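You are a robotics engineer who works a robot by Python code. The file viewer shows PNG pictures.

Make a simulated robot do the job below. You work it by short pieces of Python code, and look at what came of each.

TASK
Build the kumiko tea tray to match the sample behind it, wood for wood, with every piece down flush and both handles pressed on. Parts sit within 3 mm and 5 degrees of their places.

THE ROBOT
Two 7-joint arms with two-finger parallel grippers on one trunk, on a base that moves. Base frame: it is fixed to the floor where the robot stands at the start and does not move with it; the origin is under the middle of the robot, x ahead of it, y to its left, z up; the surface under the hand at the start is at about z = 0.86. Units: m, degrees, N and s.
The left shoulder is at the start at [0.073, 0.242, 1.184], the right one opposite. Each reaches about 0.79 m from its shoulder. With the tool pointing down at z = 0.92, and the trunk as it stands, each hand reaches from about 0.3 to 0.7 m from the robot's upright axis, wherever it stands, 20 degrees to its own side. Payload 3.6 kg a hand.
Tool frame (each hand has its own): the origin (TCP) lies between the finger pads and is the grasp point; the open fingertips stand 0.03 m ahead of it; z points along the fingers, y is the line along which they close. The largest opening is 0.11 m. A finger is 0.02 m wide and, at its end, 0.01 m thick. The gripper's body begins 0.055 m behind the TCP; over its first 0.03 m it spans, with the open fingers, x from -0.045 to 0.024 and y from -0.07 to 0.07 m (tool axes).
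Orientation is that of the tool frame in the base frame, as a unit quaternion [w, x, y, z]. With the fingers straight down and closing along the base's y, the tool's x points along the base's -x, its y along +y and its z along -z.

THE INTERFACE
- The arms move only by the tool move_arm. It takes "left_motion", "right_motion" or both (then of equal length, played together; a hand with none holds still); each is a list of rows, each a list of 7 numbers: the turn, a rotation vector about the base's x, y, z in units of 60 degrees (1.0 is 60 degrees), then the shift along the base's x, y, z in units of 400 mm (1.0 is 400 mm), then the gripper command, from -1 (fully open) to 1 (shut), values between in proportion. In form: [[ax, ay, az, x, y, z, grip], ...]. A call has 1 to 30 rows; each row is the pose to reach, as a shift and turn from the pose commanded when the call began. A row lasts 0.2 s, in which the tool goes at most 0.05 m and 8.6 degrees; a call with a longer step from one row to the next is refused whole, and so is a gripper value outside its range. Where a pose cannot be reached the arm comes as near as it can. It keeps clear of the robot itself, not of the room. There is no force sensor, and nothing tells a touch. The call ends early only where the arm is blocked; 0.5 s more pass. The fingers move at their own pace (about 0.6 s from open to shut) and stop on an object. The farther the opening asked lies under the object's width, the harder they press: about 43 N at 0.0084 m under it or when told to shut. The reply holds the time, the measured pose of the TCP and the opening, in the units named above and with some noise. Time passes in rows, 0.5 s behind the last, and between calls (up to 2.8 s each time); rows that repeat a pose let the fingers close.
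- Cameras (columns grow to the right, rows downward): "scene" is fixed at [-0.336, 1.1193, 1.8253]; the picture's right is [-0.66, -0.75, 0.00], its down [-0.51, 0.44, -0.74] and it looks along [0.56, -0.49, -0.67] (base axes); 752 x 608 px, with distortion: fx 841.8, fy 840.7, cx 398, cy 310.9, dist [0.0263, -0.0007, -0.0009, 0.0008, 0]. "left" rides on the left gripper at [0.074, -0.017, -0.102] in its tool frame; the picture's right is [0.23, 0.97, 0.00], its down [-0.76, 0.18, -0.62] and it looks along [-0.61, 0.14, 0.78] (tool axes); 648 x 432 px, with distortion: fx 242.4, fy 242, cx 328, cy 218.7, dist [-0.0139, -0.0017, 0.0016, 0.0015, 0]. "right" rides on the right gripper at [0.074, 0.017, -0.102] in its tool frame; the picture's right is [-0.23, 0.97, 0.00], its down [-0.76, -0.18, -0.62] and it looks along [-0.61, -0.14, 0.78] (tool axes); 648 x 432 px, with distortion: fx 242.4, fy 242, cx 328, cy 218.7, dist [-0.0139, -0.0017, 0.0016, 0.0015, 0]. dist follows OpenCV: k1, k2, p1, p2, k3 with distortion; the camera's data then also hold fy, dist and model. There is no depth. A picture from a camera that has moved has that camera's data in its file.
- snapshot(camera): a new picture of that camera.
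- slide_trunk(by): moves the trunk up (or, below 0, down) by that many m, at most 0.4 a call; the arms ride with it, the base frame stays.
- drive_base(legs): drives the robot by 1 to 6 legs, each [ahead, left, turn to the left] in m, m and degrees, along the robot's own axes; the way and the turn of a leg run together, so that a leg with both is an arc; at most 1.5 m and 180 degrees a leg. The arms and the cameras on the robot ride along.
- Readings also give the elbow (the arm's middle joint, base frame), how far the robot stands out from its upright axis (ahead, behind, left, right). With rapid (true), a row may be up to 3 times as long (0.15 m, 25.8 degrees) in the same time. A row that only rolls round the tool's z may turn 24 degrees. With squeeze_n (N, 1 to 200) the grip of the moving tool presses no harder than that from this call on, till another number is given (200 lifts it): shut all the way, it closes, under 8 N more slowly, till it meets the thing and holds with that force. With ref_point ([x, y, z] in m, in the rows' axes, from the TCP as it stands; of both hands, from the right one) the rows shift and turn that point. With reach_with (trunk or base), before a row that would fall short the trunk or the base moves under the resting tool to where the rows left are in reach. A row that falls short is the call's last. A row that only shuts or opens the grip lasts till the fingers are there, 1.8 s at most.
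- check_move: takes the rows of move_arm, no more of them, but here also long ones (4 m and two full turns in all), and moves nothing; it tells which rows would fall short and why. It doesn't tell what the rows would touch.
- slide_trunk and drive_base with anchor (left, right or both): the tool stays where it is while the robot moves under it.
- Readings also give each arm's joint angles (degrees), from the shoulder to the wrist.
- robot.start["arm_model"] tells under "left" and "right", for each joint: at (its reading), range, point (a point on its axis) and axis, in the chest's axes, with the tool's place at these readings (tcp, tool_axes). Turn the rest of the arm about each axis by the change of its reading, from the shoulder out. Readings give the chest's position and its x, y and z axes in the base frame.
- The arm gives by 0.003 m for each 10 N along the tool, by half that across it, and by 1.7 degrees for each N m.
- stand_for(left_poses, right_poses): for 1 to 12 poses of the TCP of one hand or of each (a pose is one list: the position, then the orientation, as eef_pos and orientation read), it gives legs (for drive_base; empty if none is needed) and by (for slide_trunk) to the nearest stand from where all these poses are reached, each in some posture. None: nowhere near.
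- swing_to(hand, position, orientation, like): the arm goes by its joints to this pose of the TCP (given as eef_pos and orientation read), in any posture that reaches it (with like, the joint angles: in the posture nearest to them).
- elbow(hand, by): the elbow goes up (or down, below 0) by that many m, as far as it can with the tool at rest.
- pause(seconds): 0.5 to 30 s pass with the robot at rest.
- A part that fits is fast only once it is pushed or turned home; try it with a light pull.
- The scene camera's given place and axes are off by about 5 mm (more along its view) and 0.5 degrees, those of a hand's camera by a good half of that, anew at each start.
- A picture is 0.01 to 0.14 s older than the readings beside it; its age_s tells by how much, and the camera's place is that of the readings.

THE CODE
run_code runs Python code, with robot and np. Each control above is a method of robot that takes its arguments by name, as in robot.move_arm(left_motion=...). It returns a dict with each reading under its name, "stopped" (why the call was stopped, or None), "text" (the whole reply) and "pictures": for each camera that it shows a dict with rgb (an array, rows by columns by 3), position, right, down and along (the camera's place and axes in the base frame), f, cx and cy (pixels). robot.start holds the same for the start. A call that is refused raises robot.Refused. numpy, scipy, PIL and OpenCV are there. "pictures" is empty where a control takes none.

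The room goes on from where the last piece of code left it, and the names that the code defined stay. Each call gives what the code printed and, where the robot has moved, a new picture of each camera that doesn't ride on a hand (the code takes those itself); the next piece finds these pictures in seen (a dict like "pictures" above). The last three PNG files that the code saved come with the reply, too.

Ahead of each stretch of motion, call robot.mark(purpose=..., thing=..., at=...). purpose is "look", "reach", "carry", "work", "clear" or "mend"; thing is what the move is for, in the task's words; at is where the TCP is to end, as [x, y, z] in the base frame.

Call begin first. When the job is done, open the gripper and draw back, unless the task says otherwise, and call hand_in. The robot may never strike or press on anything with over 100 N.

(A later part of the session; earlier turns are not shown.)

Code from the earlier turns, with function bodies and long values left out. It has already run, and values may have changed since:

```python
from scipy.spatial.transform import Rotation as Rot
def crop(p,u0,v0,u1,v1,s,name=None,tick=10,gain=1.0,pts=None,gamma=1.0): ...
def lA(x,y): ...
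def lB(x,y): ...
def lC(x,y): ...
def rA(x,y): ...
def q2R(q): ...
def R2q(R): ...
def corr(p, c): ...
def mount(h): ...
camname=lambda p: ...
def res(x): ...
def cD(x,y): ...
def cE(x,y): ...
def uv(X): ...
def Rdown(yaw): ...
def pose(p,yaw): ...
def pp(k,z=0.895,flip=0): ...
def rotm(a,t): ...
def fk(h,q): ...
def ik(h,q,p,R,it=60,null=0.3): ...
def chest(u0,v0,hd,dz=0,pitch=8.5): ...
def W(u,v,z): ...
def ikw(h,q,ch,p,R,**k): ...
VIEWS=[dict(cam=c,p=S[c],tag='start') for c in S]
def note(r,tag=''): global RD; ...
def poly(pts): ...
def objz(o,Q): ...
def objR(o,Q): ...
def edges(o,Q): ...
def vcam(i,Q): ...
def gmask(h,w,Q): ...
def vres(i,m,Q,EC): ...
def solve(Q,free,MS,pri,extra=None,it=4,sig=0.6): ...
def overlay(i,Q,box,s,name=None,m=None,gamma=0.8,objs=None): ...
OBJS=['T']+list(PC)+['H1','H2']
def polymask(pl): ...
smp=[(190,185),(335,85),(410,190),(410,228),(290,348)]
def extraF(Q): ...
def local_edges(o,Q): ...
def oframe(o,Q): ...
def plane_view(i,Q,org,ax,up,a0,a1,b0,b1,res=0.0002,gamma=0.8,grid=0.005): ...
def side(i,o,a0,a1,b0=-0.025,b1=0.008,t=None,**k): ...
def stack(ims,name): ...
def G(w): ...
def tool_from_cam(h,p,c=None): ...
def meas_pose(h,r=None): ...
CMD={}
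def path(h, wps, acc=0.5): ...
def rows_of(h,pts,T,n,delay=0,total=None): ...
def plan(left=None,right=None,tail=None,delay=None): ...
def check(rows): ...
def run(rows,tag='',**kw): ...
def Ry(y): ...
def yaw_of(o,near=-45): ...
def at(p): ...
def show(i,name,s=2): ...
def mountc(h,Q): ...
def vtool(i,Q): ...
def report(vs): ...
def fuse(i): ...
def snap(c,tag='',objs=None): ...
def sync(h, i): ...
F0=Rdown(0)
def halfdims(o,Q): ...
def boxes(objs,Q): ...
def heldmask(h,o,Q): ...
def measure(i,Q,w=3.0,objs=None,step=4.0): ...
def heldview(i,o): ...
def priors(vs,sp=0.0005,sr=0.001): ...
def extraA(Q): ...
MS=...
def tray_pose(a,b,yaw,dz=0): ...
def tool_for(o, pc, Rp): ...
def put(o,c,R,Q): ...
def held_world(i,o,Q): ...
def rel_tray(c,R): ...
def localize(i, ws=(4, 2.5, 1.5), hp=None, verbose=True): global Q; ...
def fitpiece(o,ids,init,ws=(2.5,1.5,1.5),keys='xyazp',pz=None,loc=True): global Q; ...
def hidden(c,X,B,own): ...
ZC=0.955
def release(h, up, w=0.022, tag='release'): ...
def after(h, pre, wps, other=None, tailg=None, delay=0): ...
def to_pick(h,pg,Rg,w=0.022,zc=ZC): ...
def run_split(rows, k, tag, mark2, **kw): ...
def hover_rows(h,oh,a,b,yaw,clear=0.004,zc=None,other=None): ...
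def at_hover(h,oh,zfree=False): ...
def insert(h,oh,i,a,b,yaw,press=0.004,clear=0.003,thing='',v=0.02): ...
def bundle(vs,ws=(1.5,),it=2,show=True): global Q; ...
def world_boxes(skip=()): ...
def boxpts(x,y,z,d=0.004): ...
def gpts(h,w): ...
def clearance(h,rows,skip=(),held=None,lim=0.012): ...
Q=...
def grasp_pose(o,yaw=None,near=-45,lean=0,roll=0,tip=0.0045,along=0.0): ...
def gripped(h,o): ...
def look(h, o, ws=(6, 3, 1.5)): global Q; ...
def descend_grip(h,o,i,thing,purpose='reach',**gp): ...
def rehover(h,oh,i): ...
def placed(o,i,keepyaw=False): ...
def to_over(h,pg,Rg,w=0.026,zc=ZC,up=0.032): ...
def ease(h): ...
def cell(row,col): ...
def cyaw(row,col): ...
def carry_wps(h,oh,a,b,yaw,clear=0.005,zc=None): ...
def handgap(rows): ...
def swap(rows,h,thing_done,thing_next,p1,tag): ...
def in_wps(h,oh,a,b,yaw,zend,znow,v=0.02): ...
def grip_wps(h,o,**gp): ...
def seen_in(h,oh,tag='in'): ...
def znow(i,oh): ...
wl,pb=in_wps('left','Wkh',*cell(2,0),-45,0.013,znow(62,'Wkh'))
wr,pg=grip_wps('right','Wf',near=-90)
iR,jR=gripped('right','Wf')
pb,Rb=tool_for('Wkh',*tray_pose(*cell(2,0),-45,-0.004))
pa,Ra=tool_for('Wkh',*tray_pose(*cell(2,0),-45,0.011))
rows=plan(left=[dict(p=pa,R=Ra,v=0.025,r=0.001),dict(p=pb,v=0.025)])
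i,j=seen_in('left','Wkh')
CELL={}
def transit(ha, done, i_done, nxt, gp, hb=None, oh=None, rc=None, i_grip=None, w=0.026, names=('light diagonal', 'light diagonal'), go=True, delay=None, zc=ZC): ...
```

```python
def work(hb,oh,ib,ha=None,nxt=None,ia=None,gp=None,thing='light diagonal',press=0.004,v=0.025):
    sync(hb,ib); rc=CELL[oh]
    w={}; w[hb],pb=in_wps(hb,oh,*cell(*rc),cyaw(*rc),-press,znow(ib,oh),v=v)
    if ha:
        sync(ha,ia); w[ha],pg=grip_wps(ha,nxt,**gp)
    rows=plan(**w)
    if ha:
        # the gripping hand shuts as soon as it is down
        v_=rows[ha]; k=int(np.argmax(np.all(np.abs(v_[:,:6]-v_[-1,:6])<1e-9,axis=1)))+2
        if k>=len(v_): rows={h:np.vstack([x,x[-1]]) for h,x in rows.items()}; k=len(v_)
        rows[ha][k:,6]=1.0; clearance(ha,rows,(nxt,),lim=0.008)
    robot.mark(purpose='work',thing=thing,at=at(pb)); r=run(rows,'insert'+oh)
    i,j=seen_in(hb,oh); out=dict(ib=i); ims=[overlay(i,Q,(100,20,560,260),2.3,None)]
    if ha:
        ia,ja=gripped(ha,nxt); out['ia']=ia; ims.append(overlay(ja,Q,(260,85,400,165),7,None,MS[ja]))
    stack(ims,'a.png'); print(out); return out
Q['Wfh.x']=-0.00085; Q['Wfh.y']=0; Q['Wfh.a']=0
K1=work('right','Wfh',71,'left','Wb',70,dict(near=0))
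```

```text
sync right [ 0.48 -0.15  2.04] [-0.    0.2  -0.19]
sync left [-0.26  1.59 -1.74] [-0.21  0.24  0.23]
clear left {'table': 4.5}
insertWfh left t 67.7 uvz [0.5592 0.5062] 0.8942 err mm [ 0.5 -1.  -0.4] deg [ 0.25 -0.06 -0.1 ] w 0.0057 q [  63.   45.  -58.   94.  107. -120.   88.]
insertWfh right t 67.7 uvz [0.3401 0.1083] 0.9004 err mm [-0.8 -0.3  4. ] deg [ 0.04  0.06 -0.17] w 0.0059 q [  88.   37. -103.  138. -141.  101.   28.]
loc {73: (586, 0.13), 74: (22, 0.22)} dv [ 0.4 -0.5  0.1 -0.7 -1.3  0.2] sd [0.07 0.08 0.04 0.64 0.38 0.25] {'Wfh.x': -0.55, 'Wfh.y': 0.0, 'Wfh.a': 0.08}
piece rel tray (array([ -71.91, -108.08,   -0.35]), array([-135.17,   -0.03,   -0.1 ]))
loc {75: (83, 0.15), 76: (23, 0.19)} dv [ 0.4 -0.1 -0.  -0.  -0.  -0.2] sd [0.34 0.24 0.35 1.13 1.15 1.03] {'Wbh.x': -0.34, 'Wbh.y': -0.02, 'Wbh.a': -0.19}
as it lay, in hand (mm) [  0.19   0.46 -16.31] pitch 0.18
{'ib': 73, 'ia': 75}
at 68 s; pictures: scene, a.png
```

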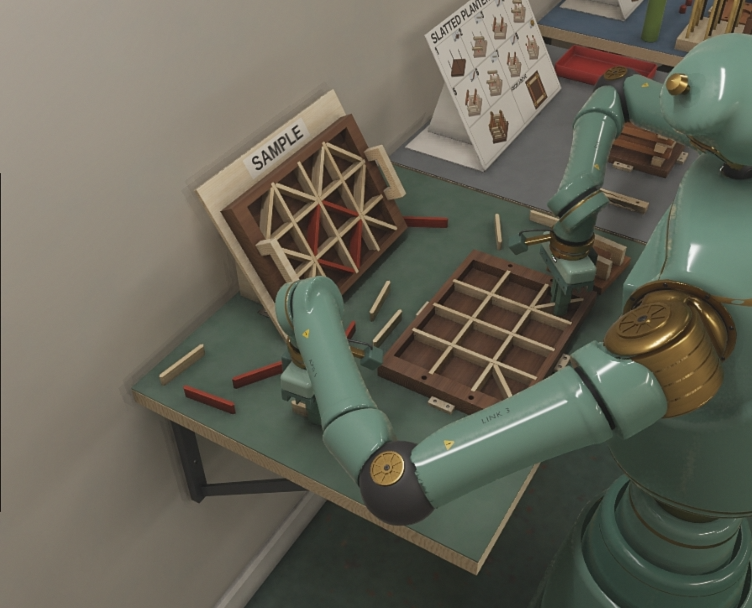

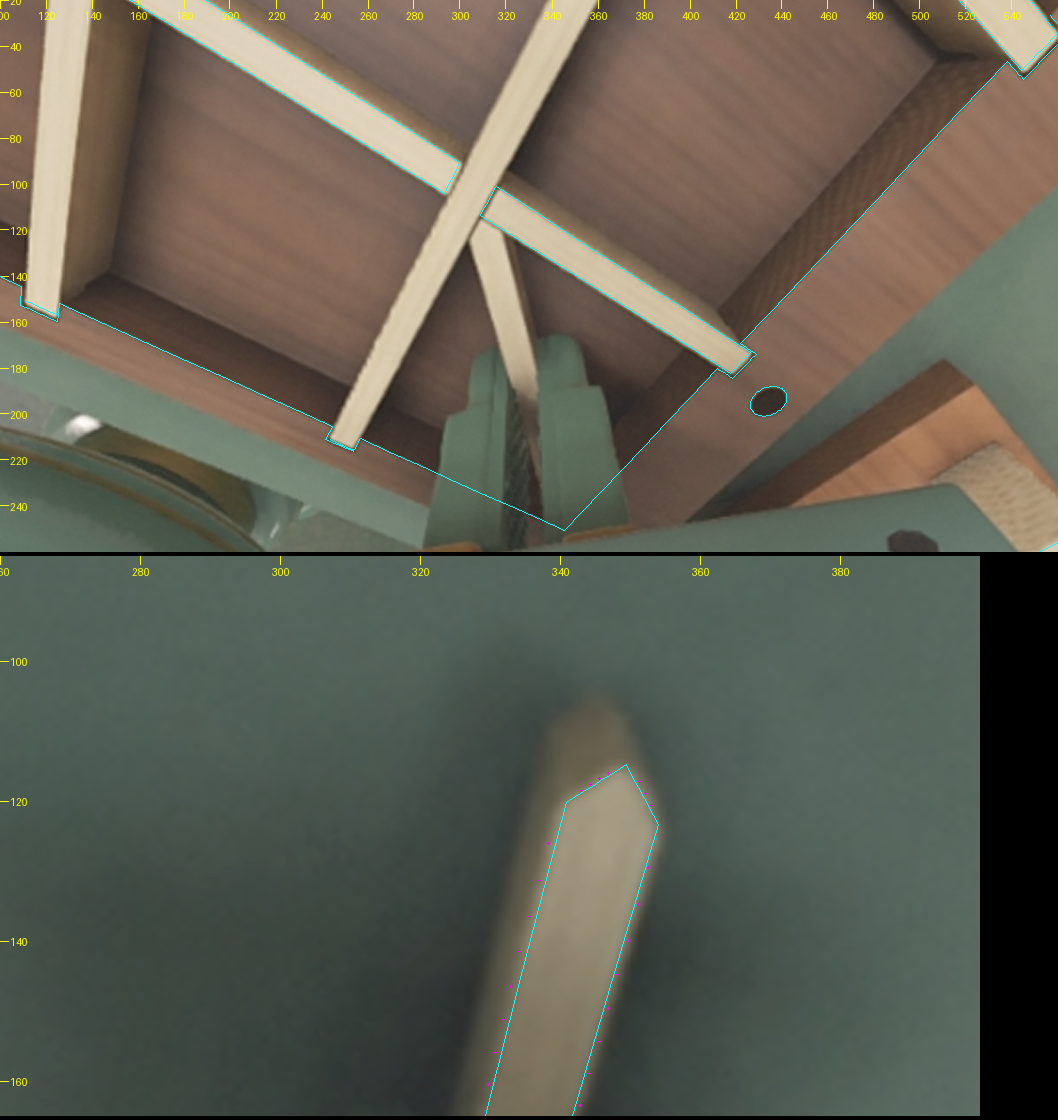

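```python
GX={}
def fixhand(oh,h,x=None):
    # the tip's blur reads about 0.2 mm long in the left camera
    GX[oh]=(Q[oh+'.x']+(0.0002 if h=='left' else 0)) if x is None else x
    Q[oh+'.x']=GX[oh]; Q[oh+'.y']=0.; Q[oh+'.a']=0.
def rehand(oh,i):
    print('in-hand x now',round(Q[oh+'.x']*1000,2),'at the grip',round(GX[oh]*1000,2))
    if abs(Q[oh+'.x']-GX[oh])<0.0007: Q[oh+'.x']=GX[oh]
    if abs(Q[oh+'.y'])<0.00025: Q[oh+'.y']=0.; Q[oh+'.a']=0.
    print('piece rel tray',rel_tray(*held_world(i,oh,Q)))
fixhand('Wbh','left')
T2=transit('right','Wf',73,'Wg',dict(near=-180),'left','Wbh',(0,0),75)
if T2: rehand('Wbh',T2['ib'])
```

```text
sync left [-0.01 -0.56 -0.18] [ 0.23 -0.1  -0.25]
check: 14 rows; every row is in reach
clear right {'table': 6.2, 'floor': -1.7, 'rim': 10.0, 'L2p': 11.4, 'C2p': 11.2}
clear left {'table': -0.0, 'rim': 5.0, 'L1p': 5.5, 'C1p': 5.5}
hand gap 0.451
carryWbh/rel right t 68.7 uvz [0.3406 0.108 ] 0.8997 err mm [-0.2 -0.4 -0.3] deg [ 0.04  0.06 -0.17] w 0.0217 q [  88.   37. -103.  138. -141.  101.   28.]
carryWbh left t 71.5 uvz [0.4831 0.3247] 0.9281 err mm [-1.7 -1.3  2.8] deg [-0.14  0.22  0.47] w 0.0057 q [  69.   26.  -67.  108.  117. -134.   79.]
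carryWbh right t 71.5 uvz [ 0.4474 -0.1263] 0.9237 err mm [-1.2 -3.1 -2.9] deg [ 0.02 -0.11  0.02] w 0.0258 q [  91.   75.  -95.  119. -127.   96.   17.]
loc {77: (463, 0.13)} dv [-1.4 -1.4 -0.9  1.   1.2  0.3] sd [0.16 0.14 0.19 0.66 0.57 0.51] {}
Wg moved mm [0.21 0.39] deg 0.13 n 63 res 0.12
loc {78: (843, 0.19), 79: (16, 0.13)} dv [ 0.2  0.7 -0.  -0.  -1.8 -0.4] sd [0.06 0.09 0.05 0.43 0.26 0.18] {'Wbh.x': -0.52, 'Wbh.y': 0.05, 'Wbh.a': -1.1}
piece rel tray (array([ 70.23, 107.64,  26.65]), array([-44.76,   0.16,  -0.22]))
target [ 71.9  108.12]
{'ia': 77, 'ok': True, 'ib': 78}
in-hand x now -0.52 at the grip -0.14
piece rel tray (array([ 70.47, 107.33,  26.65]), array([-44.7 ,   0.16,  -0.22]))
at 71 s; pictures: scene, a.png
```

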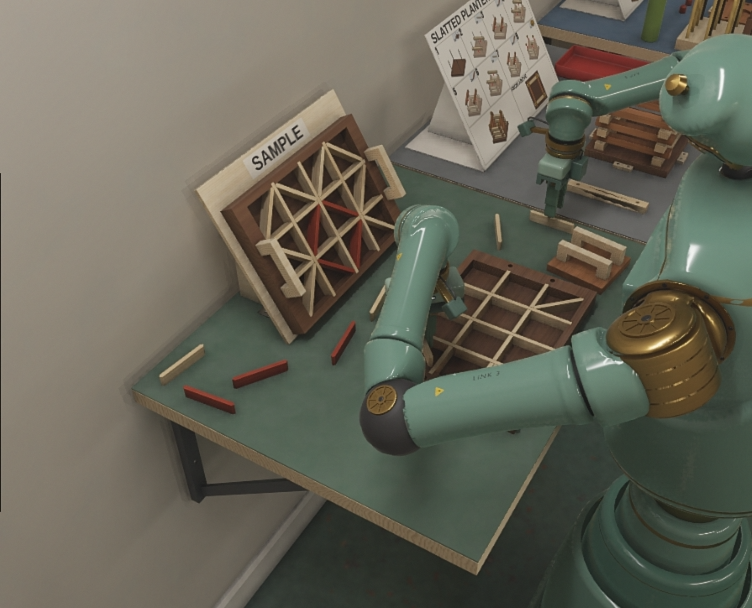

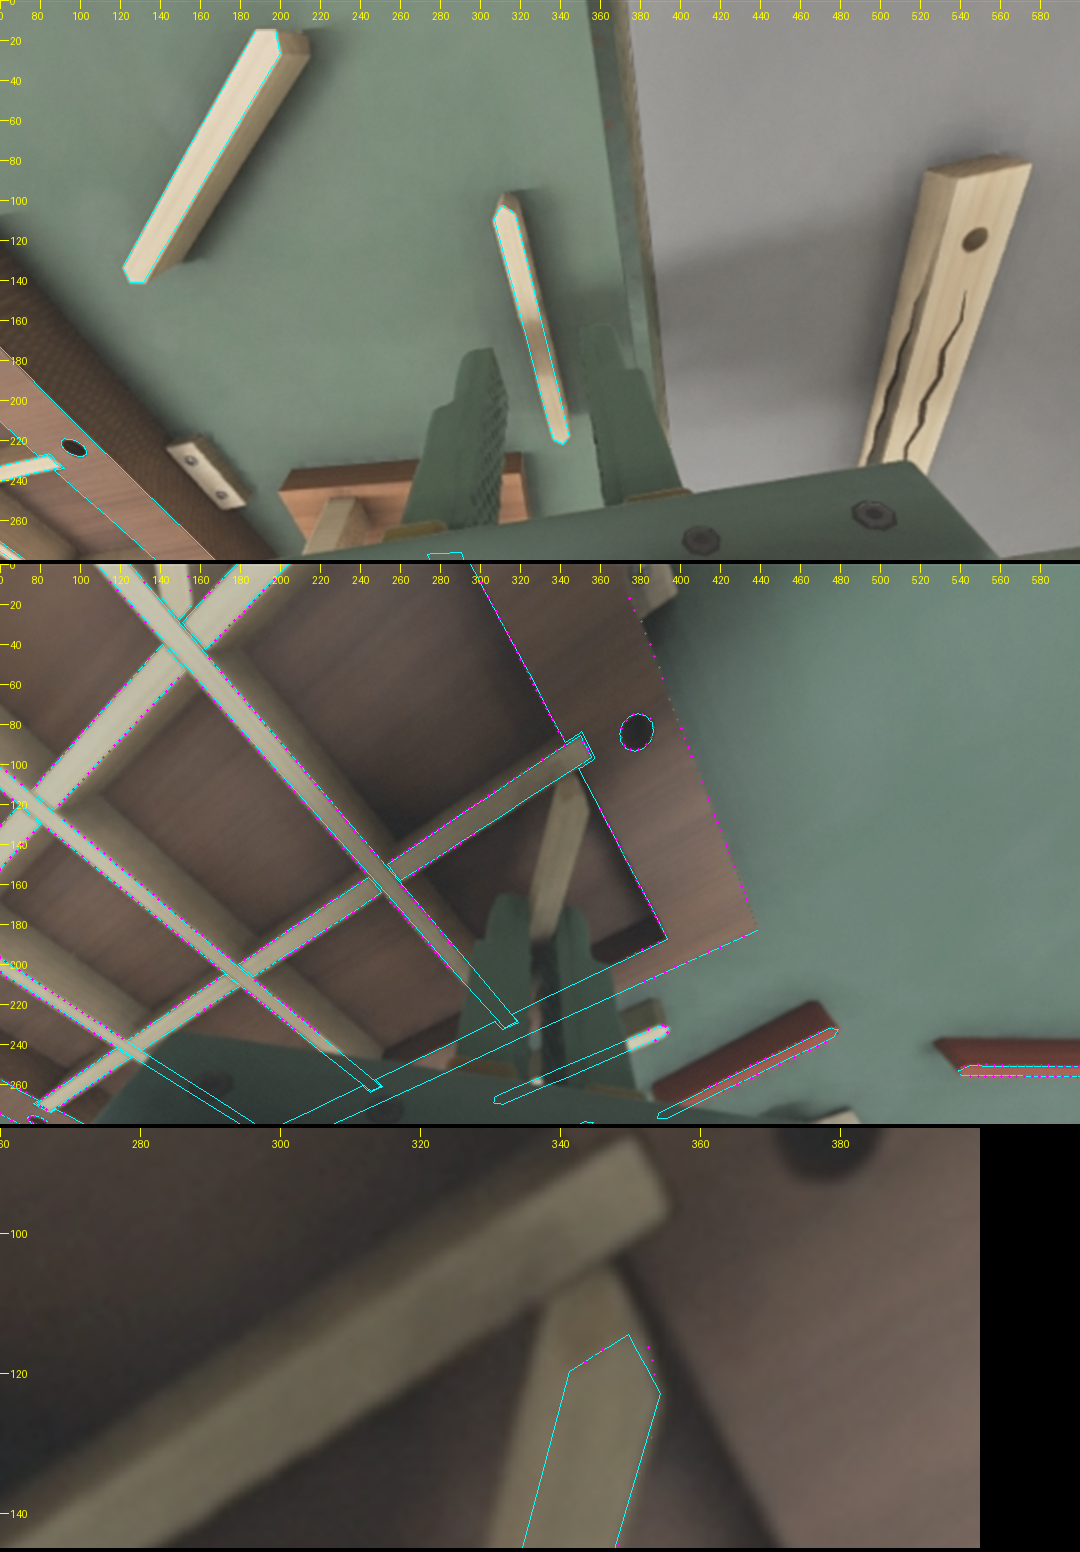

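```python
def fresh(i):
    v=VIEWS[i]; k=snap(v['cam'],v['tag']+'*'); VIEWS[k]['held']=v.get('held')
    for j in range(6): Q[f'v{k}.{j}']=Q[f'v{i}.{j}']
    localize(k,ws=(3,1.5)); print('settled by mm',np.round((vtool(k,Q)[0]-vtool(i,Q)[0])*1000,2)); return k
a=fresh(T2['ia']); b=fresh(T2['ib'])
def refit(vs,objs=None,keys='xya',show=True):
    global Q
    pri={}
    for i in vs:
        if VIEWS[i]['cam']!='scene': pri.update({f'v{i}.{j}':(0,0.001 if j<3 else 0.0012) for j in range(6)})
    objs=objs or [o for o in OBJS if o.endswith('p')]
    for o in objs: pri.update({f'{o}.{k}':(Q[f'{o}.{k}'],{'x':0.0004,'y':0.0004,'a':0.004,'z':0.002,'p':0.01}[k]) for k in keys})
    for w in(2,1.5):
        M={i:measure(i,Q,w) for i in vs}; Q,sd,r0=solve(Q,list(pri),M,pri,it=2)
    if show:
        print({i:round(float(np.median(np.abs(r))),2) for i,r in r0.items()})
        for o in objs: print(o,rel_tray(*oframe(o,Q)),{k:round(float(sd[f'{o}.{k}'])*1000,2) for k in keys})
for o in('L1p','L2p','C1p','C2p','C3p'): Q[o+'.z']=Q['T.z']-0.00025; Q[o+'.p']=0.
refit([62,68,71,73,b])
print(rel_tray(*held_world(b,'Wbh',Q)),np.array(cell(0,0))*1000)
```

```text
loc {80: (526, 0.13)} dv [-1.1 -1.2 -1.2  1.3  1.4  0.8] sd [0.11 0.12 0.13 0.62 0.56 0.46] {}
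settled by mm [ 0.1  -0.25  0.3 ]
loc {81: (841, 0.18)} dv [ 0.2  0.8 -0.   0.  -1.8 -0.4] sd [0.06 0.09 0.05 0.43 0.26 0.18] {}
settled by mm [ 0.01 -0.02  0.  ]
{62: 0.11, 68: 0.09, 71: 0.1, 73: 0.09, 81: 0.1}
L1p (array([36.19, -0.12, -0.25]), array([-89.98,   0.  ,   0.  ])) {'x': 0.05, 'y': 0.08, 'a': 0.36}
L2p (array([-35.78,  -0.04,  -0.25]), array([-89.98,   0.  ,   0.  ])) {'x': 0.05, 'y': 0.1, 'a': 0.3}
C1p (array([ 0.26, 71.73, -0.25]), array([-0.02,  0.  ,  0.  ])) {'x': 0.11, 'y': 0.06, 'a': 0.74}
C2p (array([ -0.01, -71.92,  -0.25]), array([-0.06,  0.  ,  0.  ])) {'x': 0.16, 'y': 0.08, 'a': 0.8}
C3p (array([ 0.3 ,  0.  , -0.25]), array([0.02, 0.  , 0.  ])) {'x': 0.11, 'y': 0.07, 'a': 0.81}
Wkp (array([-72.03, 108.09,  -0.3 ]), array([-44.99,   0.  ,   0.  ])) {'x': 0.37, 'y': 0.28, 'a': 3.8}
Wfp (array([ -71.76, -108.23,   -0.3 ]), array([-135.22,    0.  ,    0.  ])) {'x': 0.31, 'y': 0.38, 'a': 3.85}
(array([ 70.57, 107.17,  26.74]), array([-44.67,   0.2 ,  -0.22])) [ 71.9686 107.8156]
at 71 s; pictures: none, as the robot has not moved
```

```python
K2=work('left','Wbh',b,'right','Wg',a,dict(near=-180))
```

```text
sync left [-0.88 -1.29  3.74] [-0.11  0.28  0.33]
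sync right [ 1.03 -1.27 -2.11] [-0.04 -0.19  0.13]
clear right {'table': 4.5}
insertWbh left t 73.4 uvz [0.4849 0.3258] 0.9016 err mm [-0.6  0.7  3.3] deg [ 0.45 -0.28 -0.01] w 0.0057 q [  64.   25.  -65.  107.  111. -134.   75.]
insertWbh right t 73.4 uvz [ 0.4484 -0.1233] 0.8967 err mm [-1.3  0.1  2.1] deg [0.29 0.39 0.02] w 0.0055 q [  91.   73. -100.  118. -126.   90.   20.]
loc {82: (645, 0.14), 83: (22, 0.16)} dv [-0.2  1.2  0.1  2.1 -1.   1. ] sd [0.05 0.07 0.04 0.41 0.29 0.2 ] {'Wbh.x': 0.08, 'Wbh.y': 0.01, 'Wbh.a': -0.09}
piece rel tray (array([ 72.28, 107.69,  -0.04]), array([-45.16,   0.08,   0.42]))
loc {84: (411, 0.12), 85: (22, 0.21)} dv [-0.7 -0.4  0.1  0.9  1.1 -0.9] sd [0.19 0.12 0.21 0.66 0.61 0.54] {'Wgh.x': -0.35, 'Wgh.y': -0.04, 'Wgh.a': 0.4}
as it lay, in hand (mm) [ -0.55   1.39 -17.88] pitch 0.19
{'ib': 82, 'ia': 84}
at 73 s; pictures: scene, a.png
```

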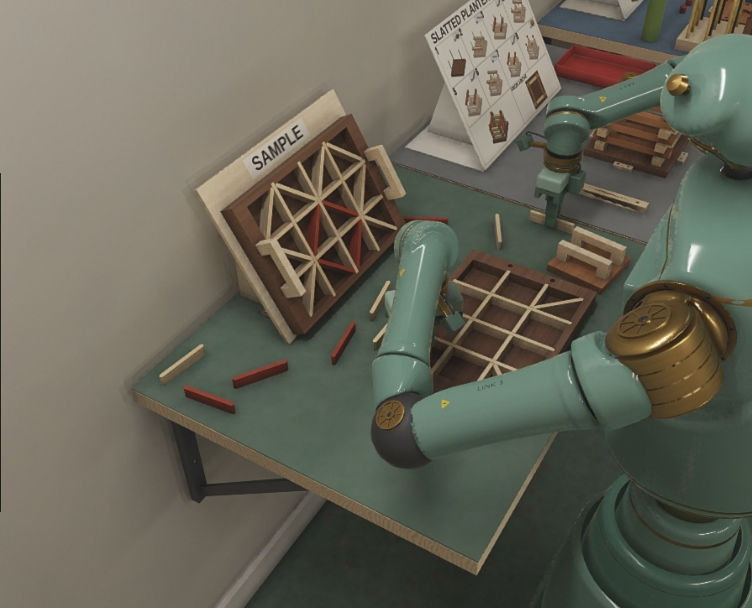

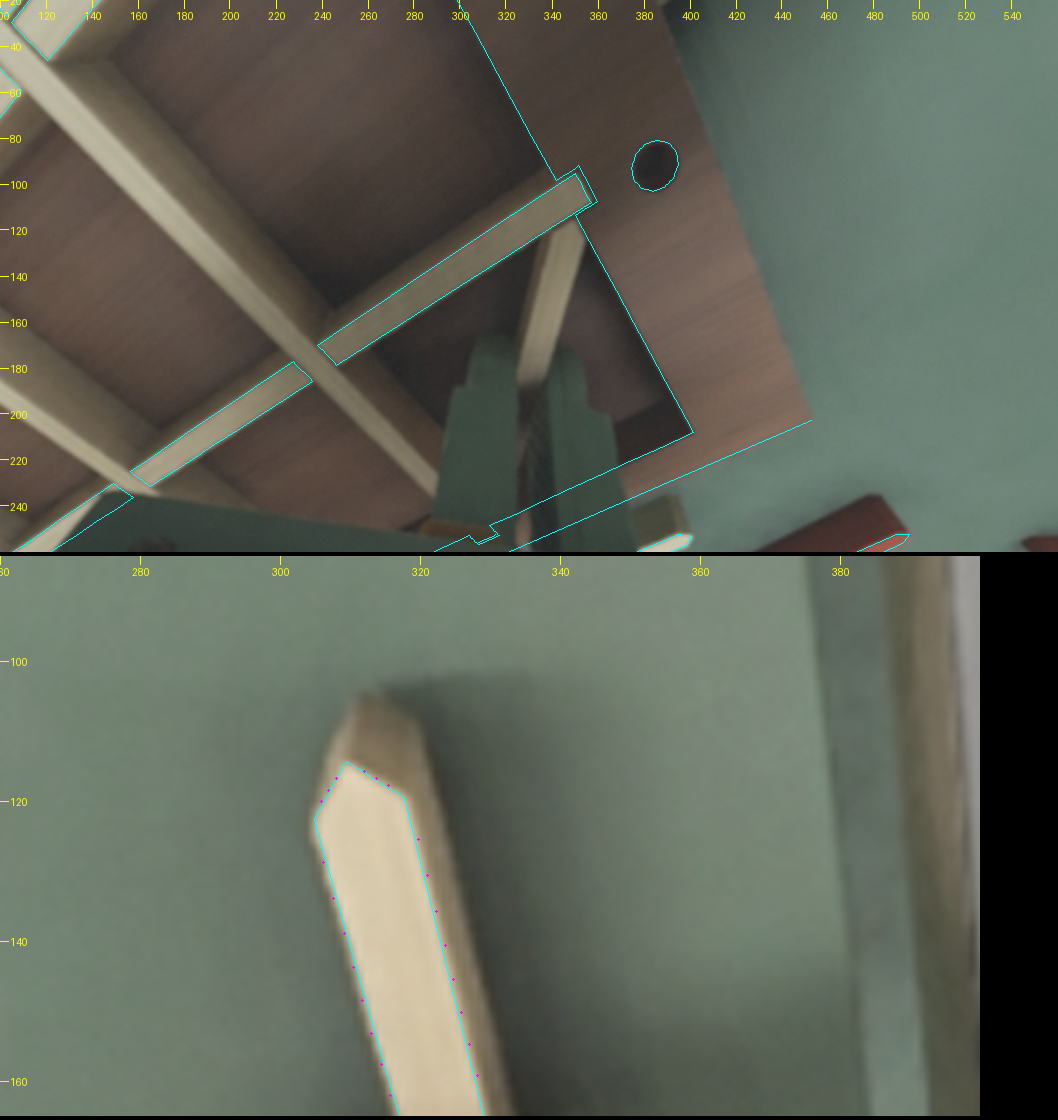

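```python
def post(T,oh):
    refit([T['ib']],objs=['L1p','L2p','C1p','C2p','C3p']); rehand(oh,T['ib']); print('target',np.round(np.array(cell(*CELL[oh]))*1000,2))
fixhand('Wgh','right',-0.0004)
T3=transit('left','Wb',82,'Rc',dict(near=-90),'right','Wgh',(0,3),84)
if T3: post(T3,'Wgh')
```

```text
sync right [-0.87  1.06  1.39] [0.26 0.28 0.2 ]
check: 13 rows; every row is in reach
clear left {'table': 8.1, 'floor': 0.3, 'rim': 10.5, 'L1p': 10.8, 'C1p': 10.8}
clear right {'table': -0.0, 'rim': 5.0, 'L1p': 5.5, 'C2p': 5.5}
hand gap 0.279
carryWgh/rel left t 74.1 uvz [0.4867 0.323 ] 0.8994 err mm [ 2.  -1.4 -2.8] deg [ 0.05  0.05 -0.01] w 0.0219 q [  63.   25.  -65.  107.  111. -134.   75.]
carryWgh left t 76.7 uvz [0.6103 0.3589] 0.9244 err mm [-0.7  0.4 -2.2] deg [-0.06 -0.1   0.06] w 0.0256 q [  68.   16.  -51.   76.  105. -137.   16.]
carryWgh right t 76.7 uvz [0.4835 0.107 ] 0.926 err mm [-0.9 -2.4 -0.9] deg [ 0.17 -0.08 -0.43] w 0.0055 q [  95.   34.  -98.  111. -127.   98.    3.]
loc {86: (623, 0.12)} dv [ 0.8 -0.  -0.1 -0.1  0.5 -0.5] sd [0.11 0.08 0.13 0.63 0.58 0.29] {}
Rc moved mm [-0.16  0.31] deg -0.11 n 66 res 0.1
loc {87: (807, 0.13), 88: (22, 0.24)} dv [-0.2 -0.2  0.1  1.7 -0.   1.5] sd [0.07 0.11 0.07 0.57 0.35 0.22] {'Wgh.x': -0.58, 'Wgh.y': -0.06, 'Wgh.a': 1.02}
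piece rel tray (array([  71.03, -109.24,   21.82]), array([-135.28,    0.22,    0.11]))
target [  72.01 -107.96]
{'ia': 86, 'ok': True, 'ib': 87}
{87: 0.08}
L1p (array([35.91, -0.12, -0.25]), array([-89.91,   0.  ,   0.  ])) {'x': 0.15, 'y': 0.38, 'a': 0.97}
L2p (array([-35.82,  -0.04,  -0.25]), array([-89.98,   0.  ,   0.  ])) {'x': 0.16, 'y': 0.38, 'a': 1.54}
C1p (array([ 0.19, 71.55, -0.25]), array([-0.03,  0.  ,  0.  ])) {'x': 0.32, 'y': 0.21, 'a': 1.3}
C2p (array([ -0.17, -71.8 ,  -0.25]), array([-0.03,  0.  ,  0.  ])) {'x': 0.13, 'y': 0.14, 'a': 1.1}
C3p (array([ 0.3 , -0.06, -0.25]), array([-0.04,  0.  ,  0.  ])) {'x': 0.32, 'y': 0.18, 'a': 0.77}
in-hand x now -0.58 at the grip -0.4
piece rel tray (array([  70.88, -109.36,   21.81]), array([-135.29,    0.19,    0.12]))
target [  71.94 -107.88]
at 77 s; pictures: scene, a.png
```

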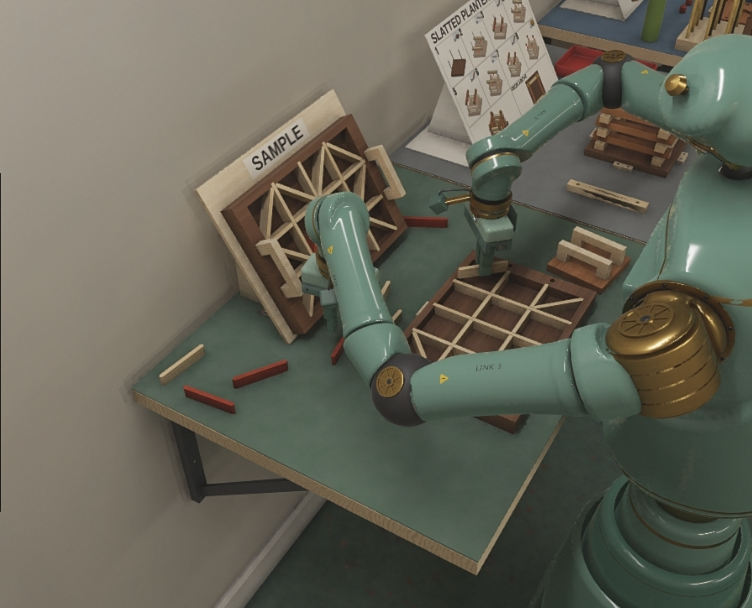

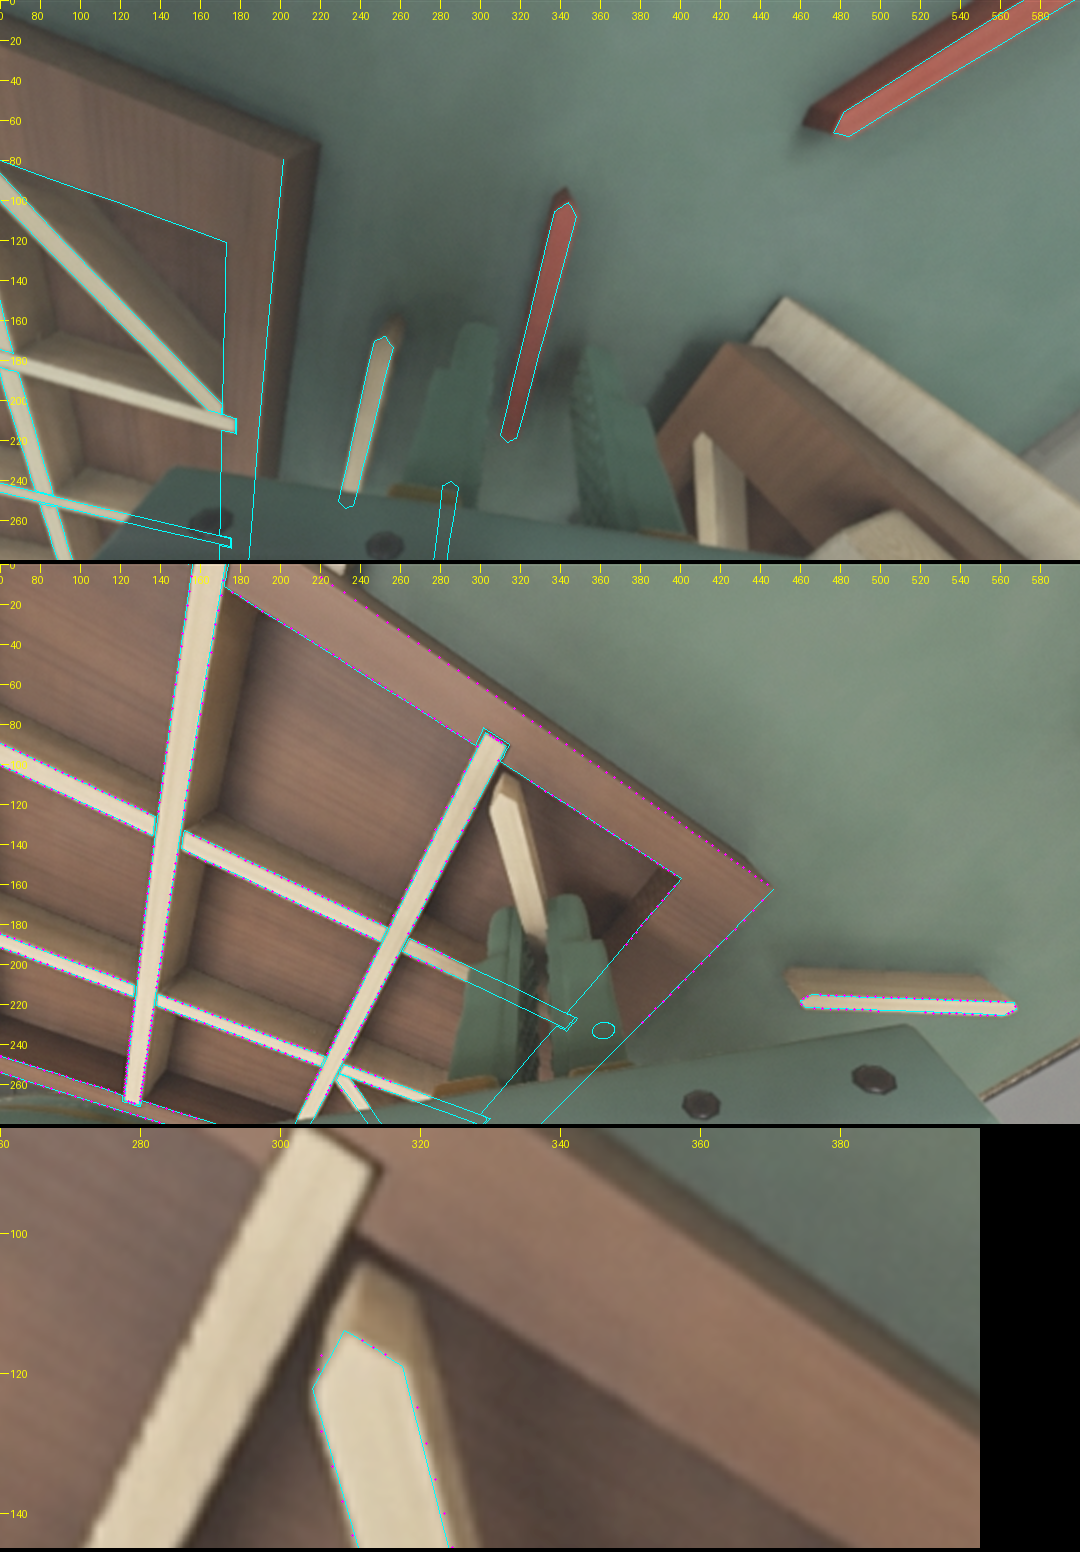

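```python
K3=work('right','Wgh',T3['ib'],'left','Rc',T3['ia'],dict(near=-90))
```

```text
sync right [-0.69 -1.72 -1.19] [ 0.11 -0.19 -0.29]
sync left [-0.14  0.76 -2.08] [-0.04 -0.16  0.05]
clear left {'shL': 7.5, 'table': 4.5}
insertWgh left t 78.2 uvz [0.6101 0.3561] 0.8955 err mm [-0.  -2.3  0.9] deg [-0.16 -0.04  0.06] w 0.0057 q [  65.   15.  -50.   74.   98. -133.   11.]
insertWgh right t 78.2 uvz [0.4851 0.1099] 0.9041 err mm [-0.2  0.7  4.2] deg [-0.8   0.39 -0.01] w 0.0055 q [  92.   33.  -99.  108. -128.   97.    2.]
loc {89: (681, 0.1), 90: (22, 0.29)} dv [ 0.4 -0.3  0.5 -0.5 -1.1 -0.9] sd [0.08 0.1  0.06 0.62 0.42 0.23] {'Wgh.x': 0.89, 'Wgh.y': -0.27, 'Wgh.a': 0.49}
piece rel tray (array([  70.79, -108.06,    0.44]), array([-134.93,   -0.86,   -0.04]))
loc {91: (439, 0.24), 92: (25, 0.2)} dv [ 0.7 -0.5 -1.   0.7  0.8 -0.5] sd [0.11 0.08 0.12 0.7  0.62 0.32] {'Rch.x': -1.67, 'Rch.y': 0.09, 'Rch.a': -1.01}
as it lay, in hand (mm) [ -0.84   1.23 -17.48] pitch 0.02
{'ib': 89, 'ia': 91}
at 78 s; pictures: scene, a.png
```

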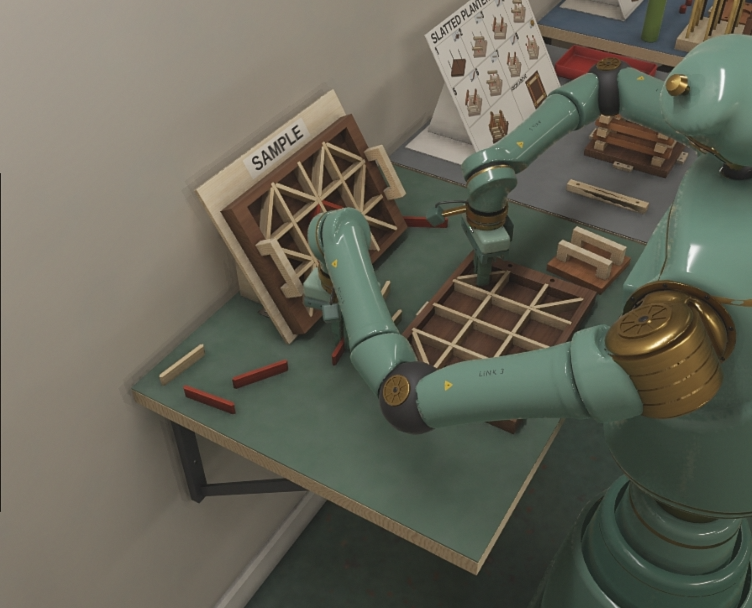

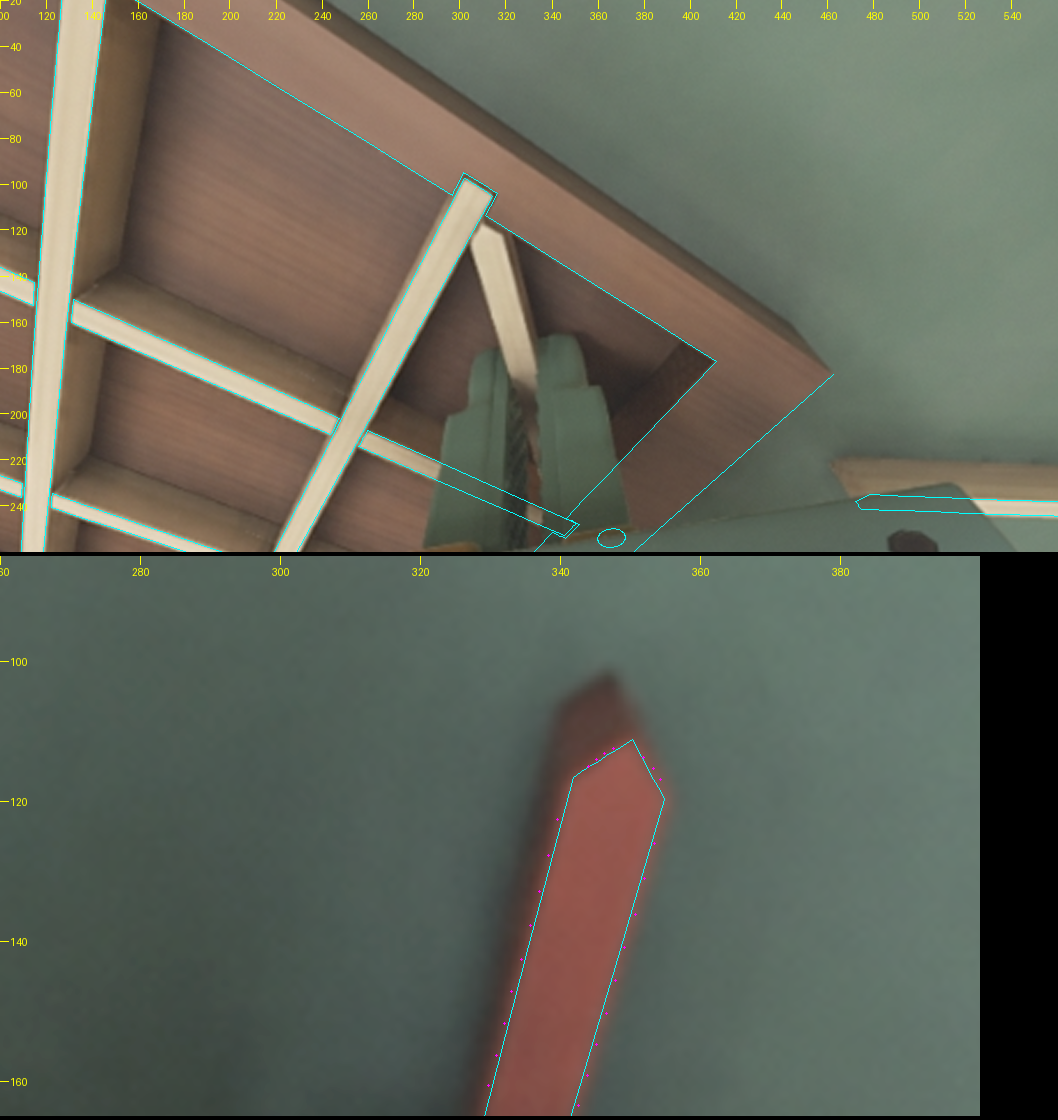

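```python
iS=snap('scene','chk')
stack([crop(VIEWS[i]['p'],280,85,360,150,10,tick=10) for i in(73,89)],'a.png')
put('Wgw',*tray_pose(*cell(0,3),-135,-0.0003),Q); VIEWS[iS]['objs']=OBJS+['Wgw']
stack([crop(VIEWS[iS]['p'],440,250,540,305,12,tick=10,gamma=0.8),overlay(iS,Q,(440,250,540,305),12)],'b.png')
```

```text
at 78 s; pictures: a.png, b.png
```

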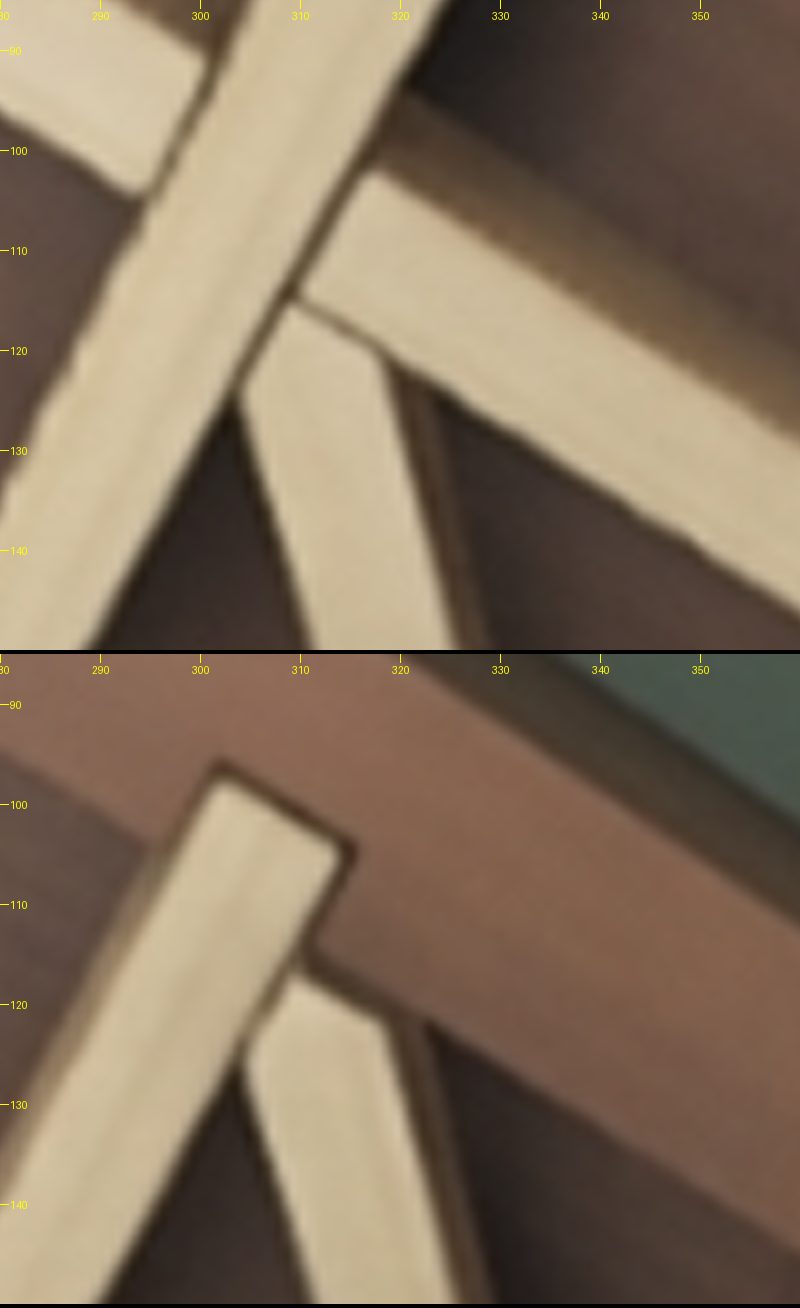

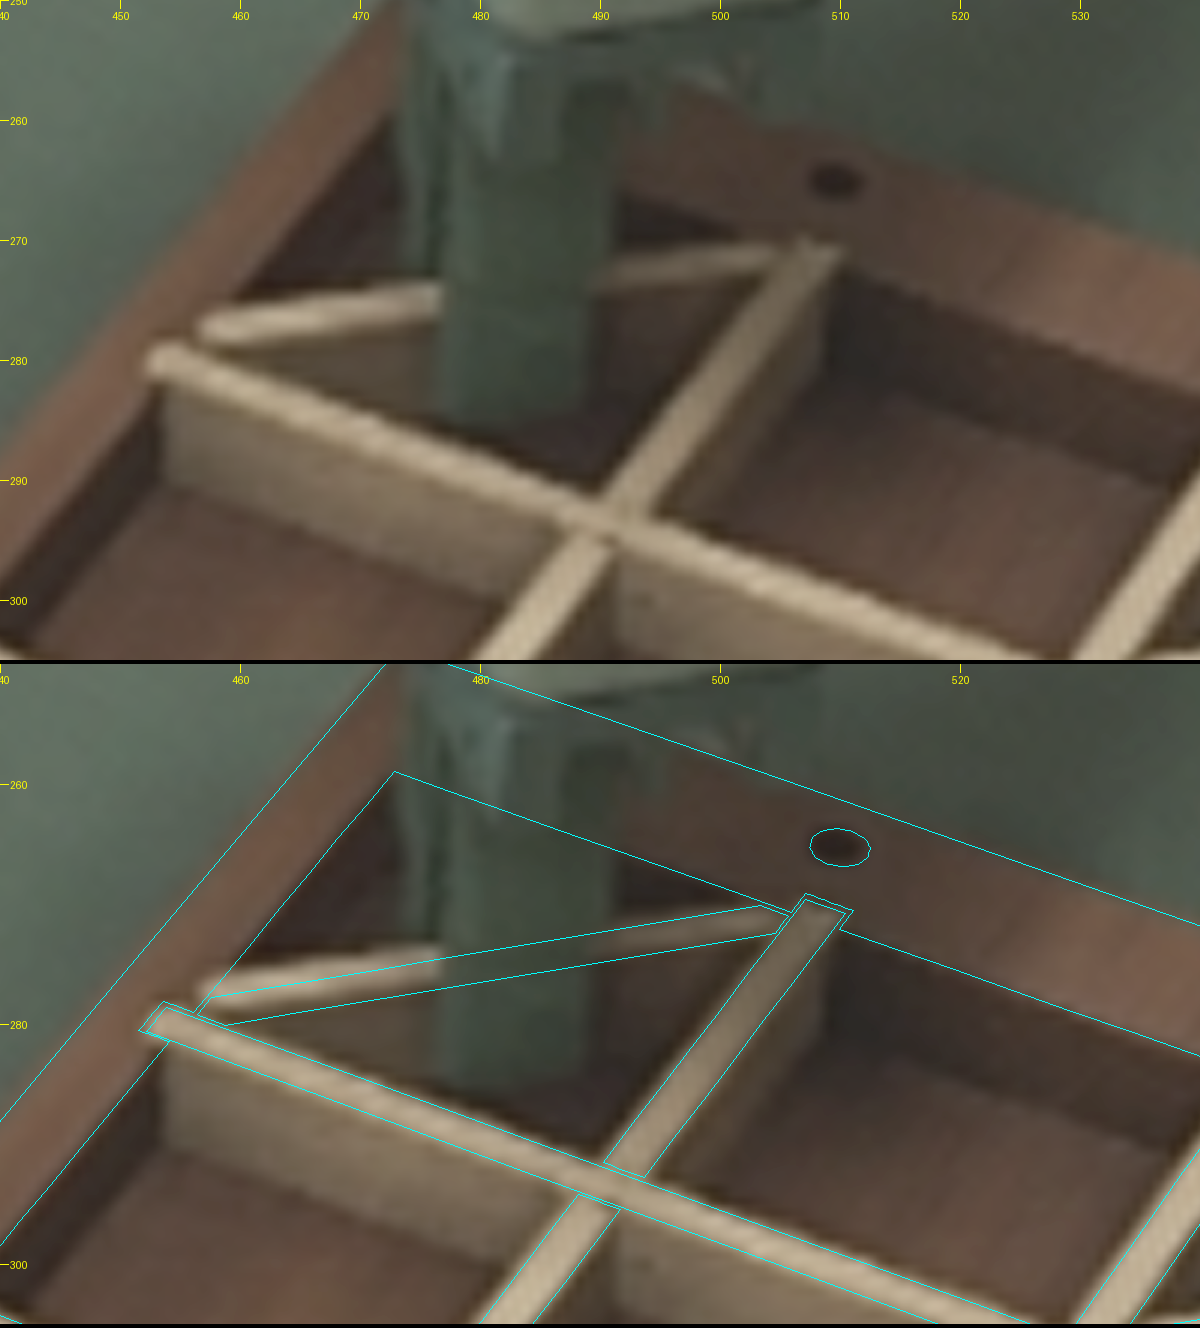

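```python
VIEWS[iS]['objs']=list(OBJS); VIEWS[iS]['mask']=polymask([smp,[(475,150),(560,150),(520,262),(492,262),(491,288),(475,288)],[(300,200),(380,200),(410,365),(600,320),(752,100),(752,608),(380,608),(300,350)]])
c_,R_=tray_pose(*cell(0,3),-135,0.0017)
M=fitpiece('Wgw',[89,iS],(c_,R_@rotm(np.array([0,1.,0]),np.radians(2.3))))
p,R=vtool(89,Q); cw,Rw=oframe('Wgw',Q); ch=F0@R.T@(cw-p); Rh=F0@R.T@Rw; print(ch*1000,np.degrees(-np.arcsin(Rh[2,0])))
put('Wgh',ch,Rh,Q); Q['Wgh.y']=0; Q['Wgh.a']=0
pb,Rb=tool_for('Wgh',*tray_pose(*cell(0,3),-135,-0.004)); print((pb-CMD['right']['p'])*1000,Rot.from_matrix(Rb@CMD['right']['R'].T).as_rotvec(degrees=True))
```

```text
Wgw [89, 93] (array([  71.83, -107.49,    2.18]), array([-135.1 ,    2.35,    0.  ])) sd {'x': 0.33, 'y': 0.24, 'a': 9.82, 'z': 0.49, 'p': 15.24} [(21, 0.11), (13, 0.13)]
[ -0.2156   0.0577 -16.1195] 3.3968236374327456
[ 0.4777  0.9694 -1.7745] [-2.8768  1.4175 -0.    ]
at 78 s; pictures: none, as the robot has not moved
```

```python
rows=plan(right=[dict(p=pb,R=Rb,v=0.03)]); print(len(rows['right']))
robot.mark(purpose='work',thing='light diagonal',at=at(pb)); r=run(rows,'levelWg')
i,j=seen_in('right','Wgh'); iS2=snap('scene','chk'); VIEWS[iS2]['mask']=VIEWS[iS]['mask']
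M=fitpiece('Wgw',[i,iS2],tray_pose(*cell(0,3),-135,0.0)); print(i,iS2)
put('Wgw',*tray_pose(*cell(0,3),-135,-0.0003),Q); VIEWS[iS2]['objs']=OBJS+['Wgw']
stack([crop(VIEWS[i]['p'],280,85,360,150,10,tick=10),overlay(iS2,Q,(440,250,540,305),12)],'b.png')
```

```text
4
levelWg right t 79.3 uvz [0.4849 0.1104] 0.9031 err mm [-1.1  0.1  5. ] deg [-0.03 -0.04 -0.11] w 0.0055 q [  93.   31. -100.  106. -127.   98.    1.]
loc {94: (666, 0.1), 95: (21, 0.17)} dv [ 0.2 -0.6  0.2  0.3 -0.8  2. ] sd [0.08 0.1  0.06 0.61 0.43 0.23] {'Wgh.x': 0.05, 'Wgh.y': 0.15, 'Wgh.a': -0.33}
piece rel tray (array([  72.16, -107.47,    0.47]), array([-135.09,    0.06,    0.05]))
Wgw [94, 96] (array([  71.99, -107.37,    0.4 ]), array([-135.39,   -0.04,    0.  ])) sd {'x': 0.35, 'y': 0.26, 'a': 10.47, 'z': 0.47, 'p': 13.81} [(20, 0.1), (15, 0.14)]
94 96
at 79 s; pictures: scene, b.png
```

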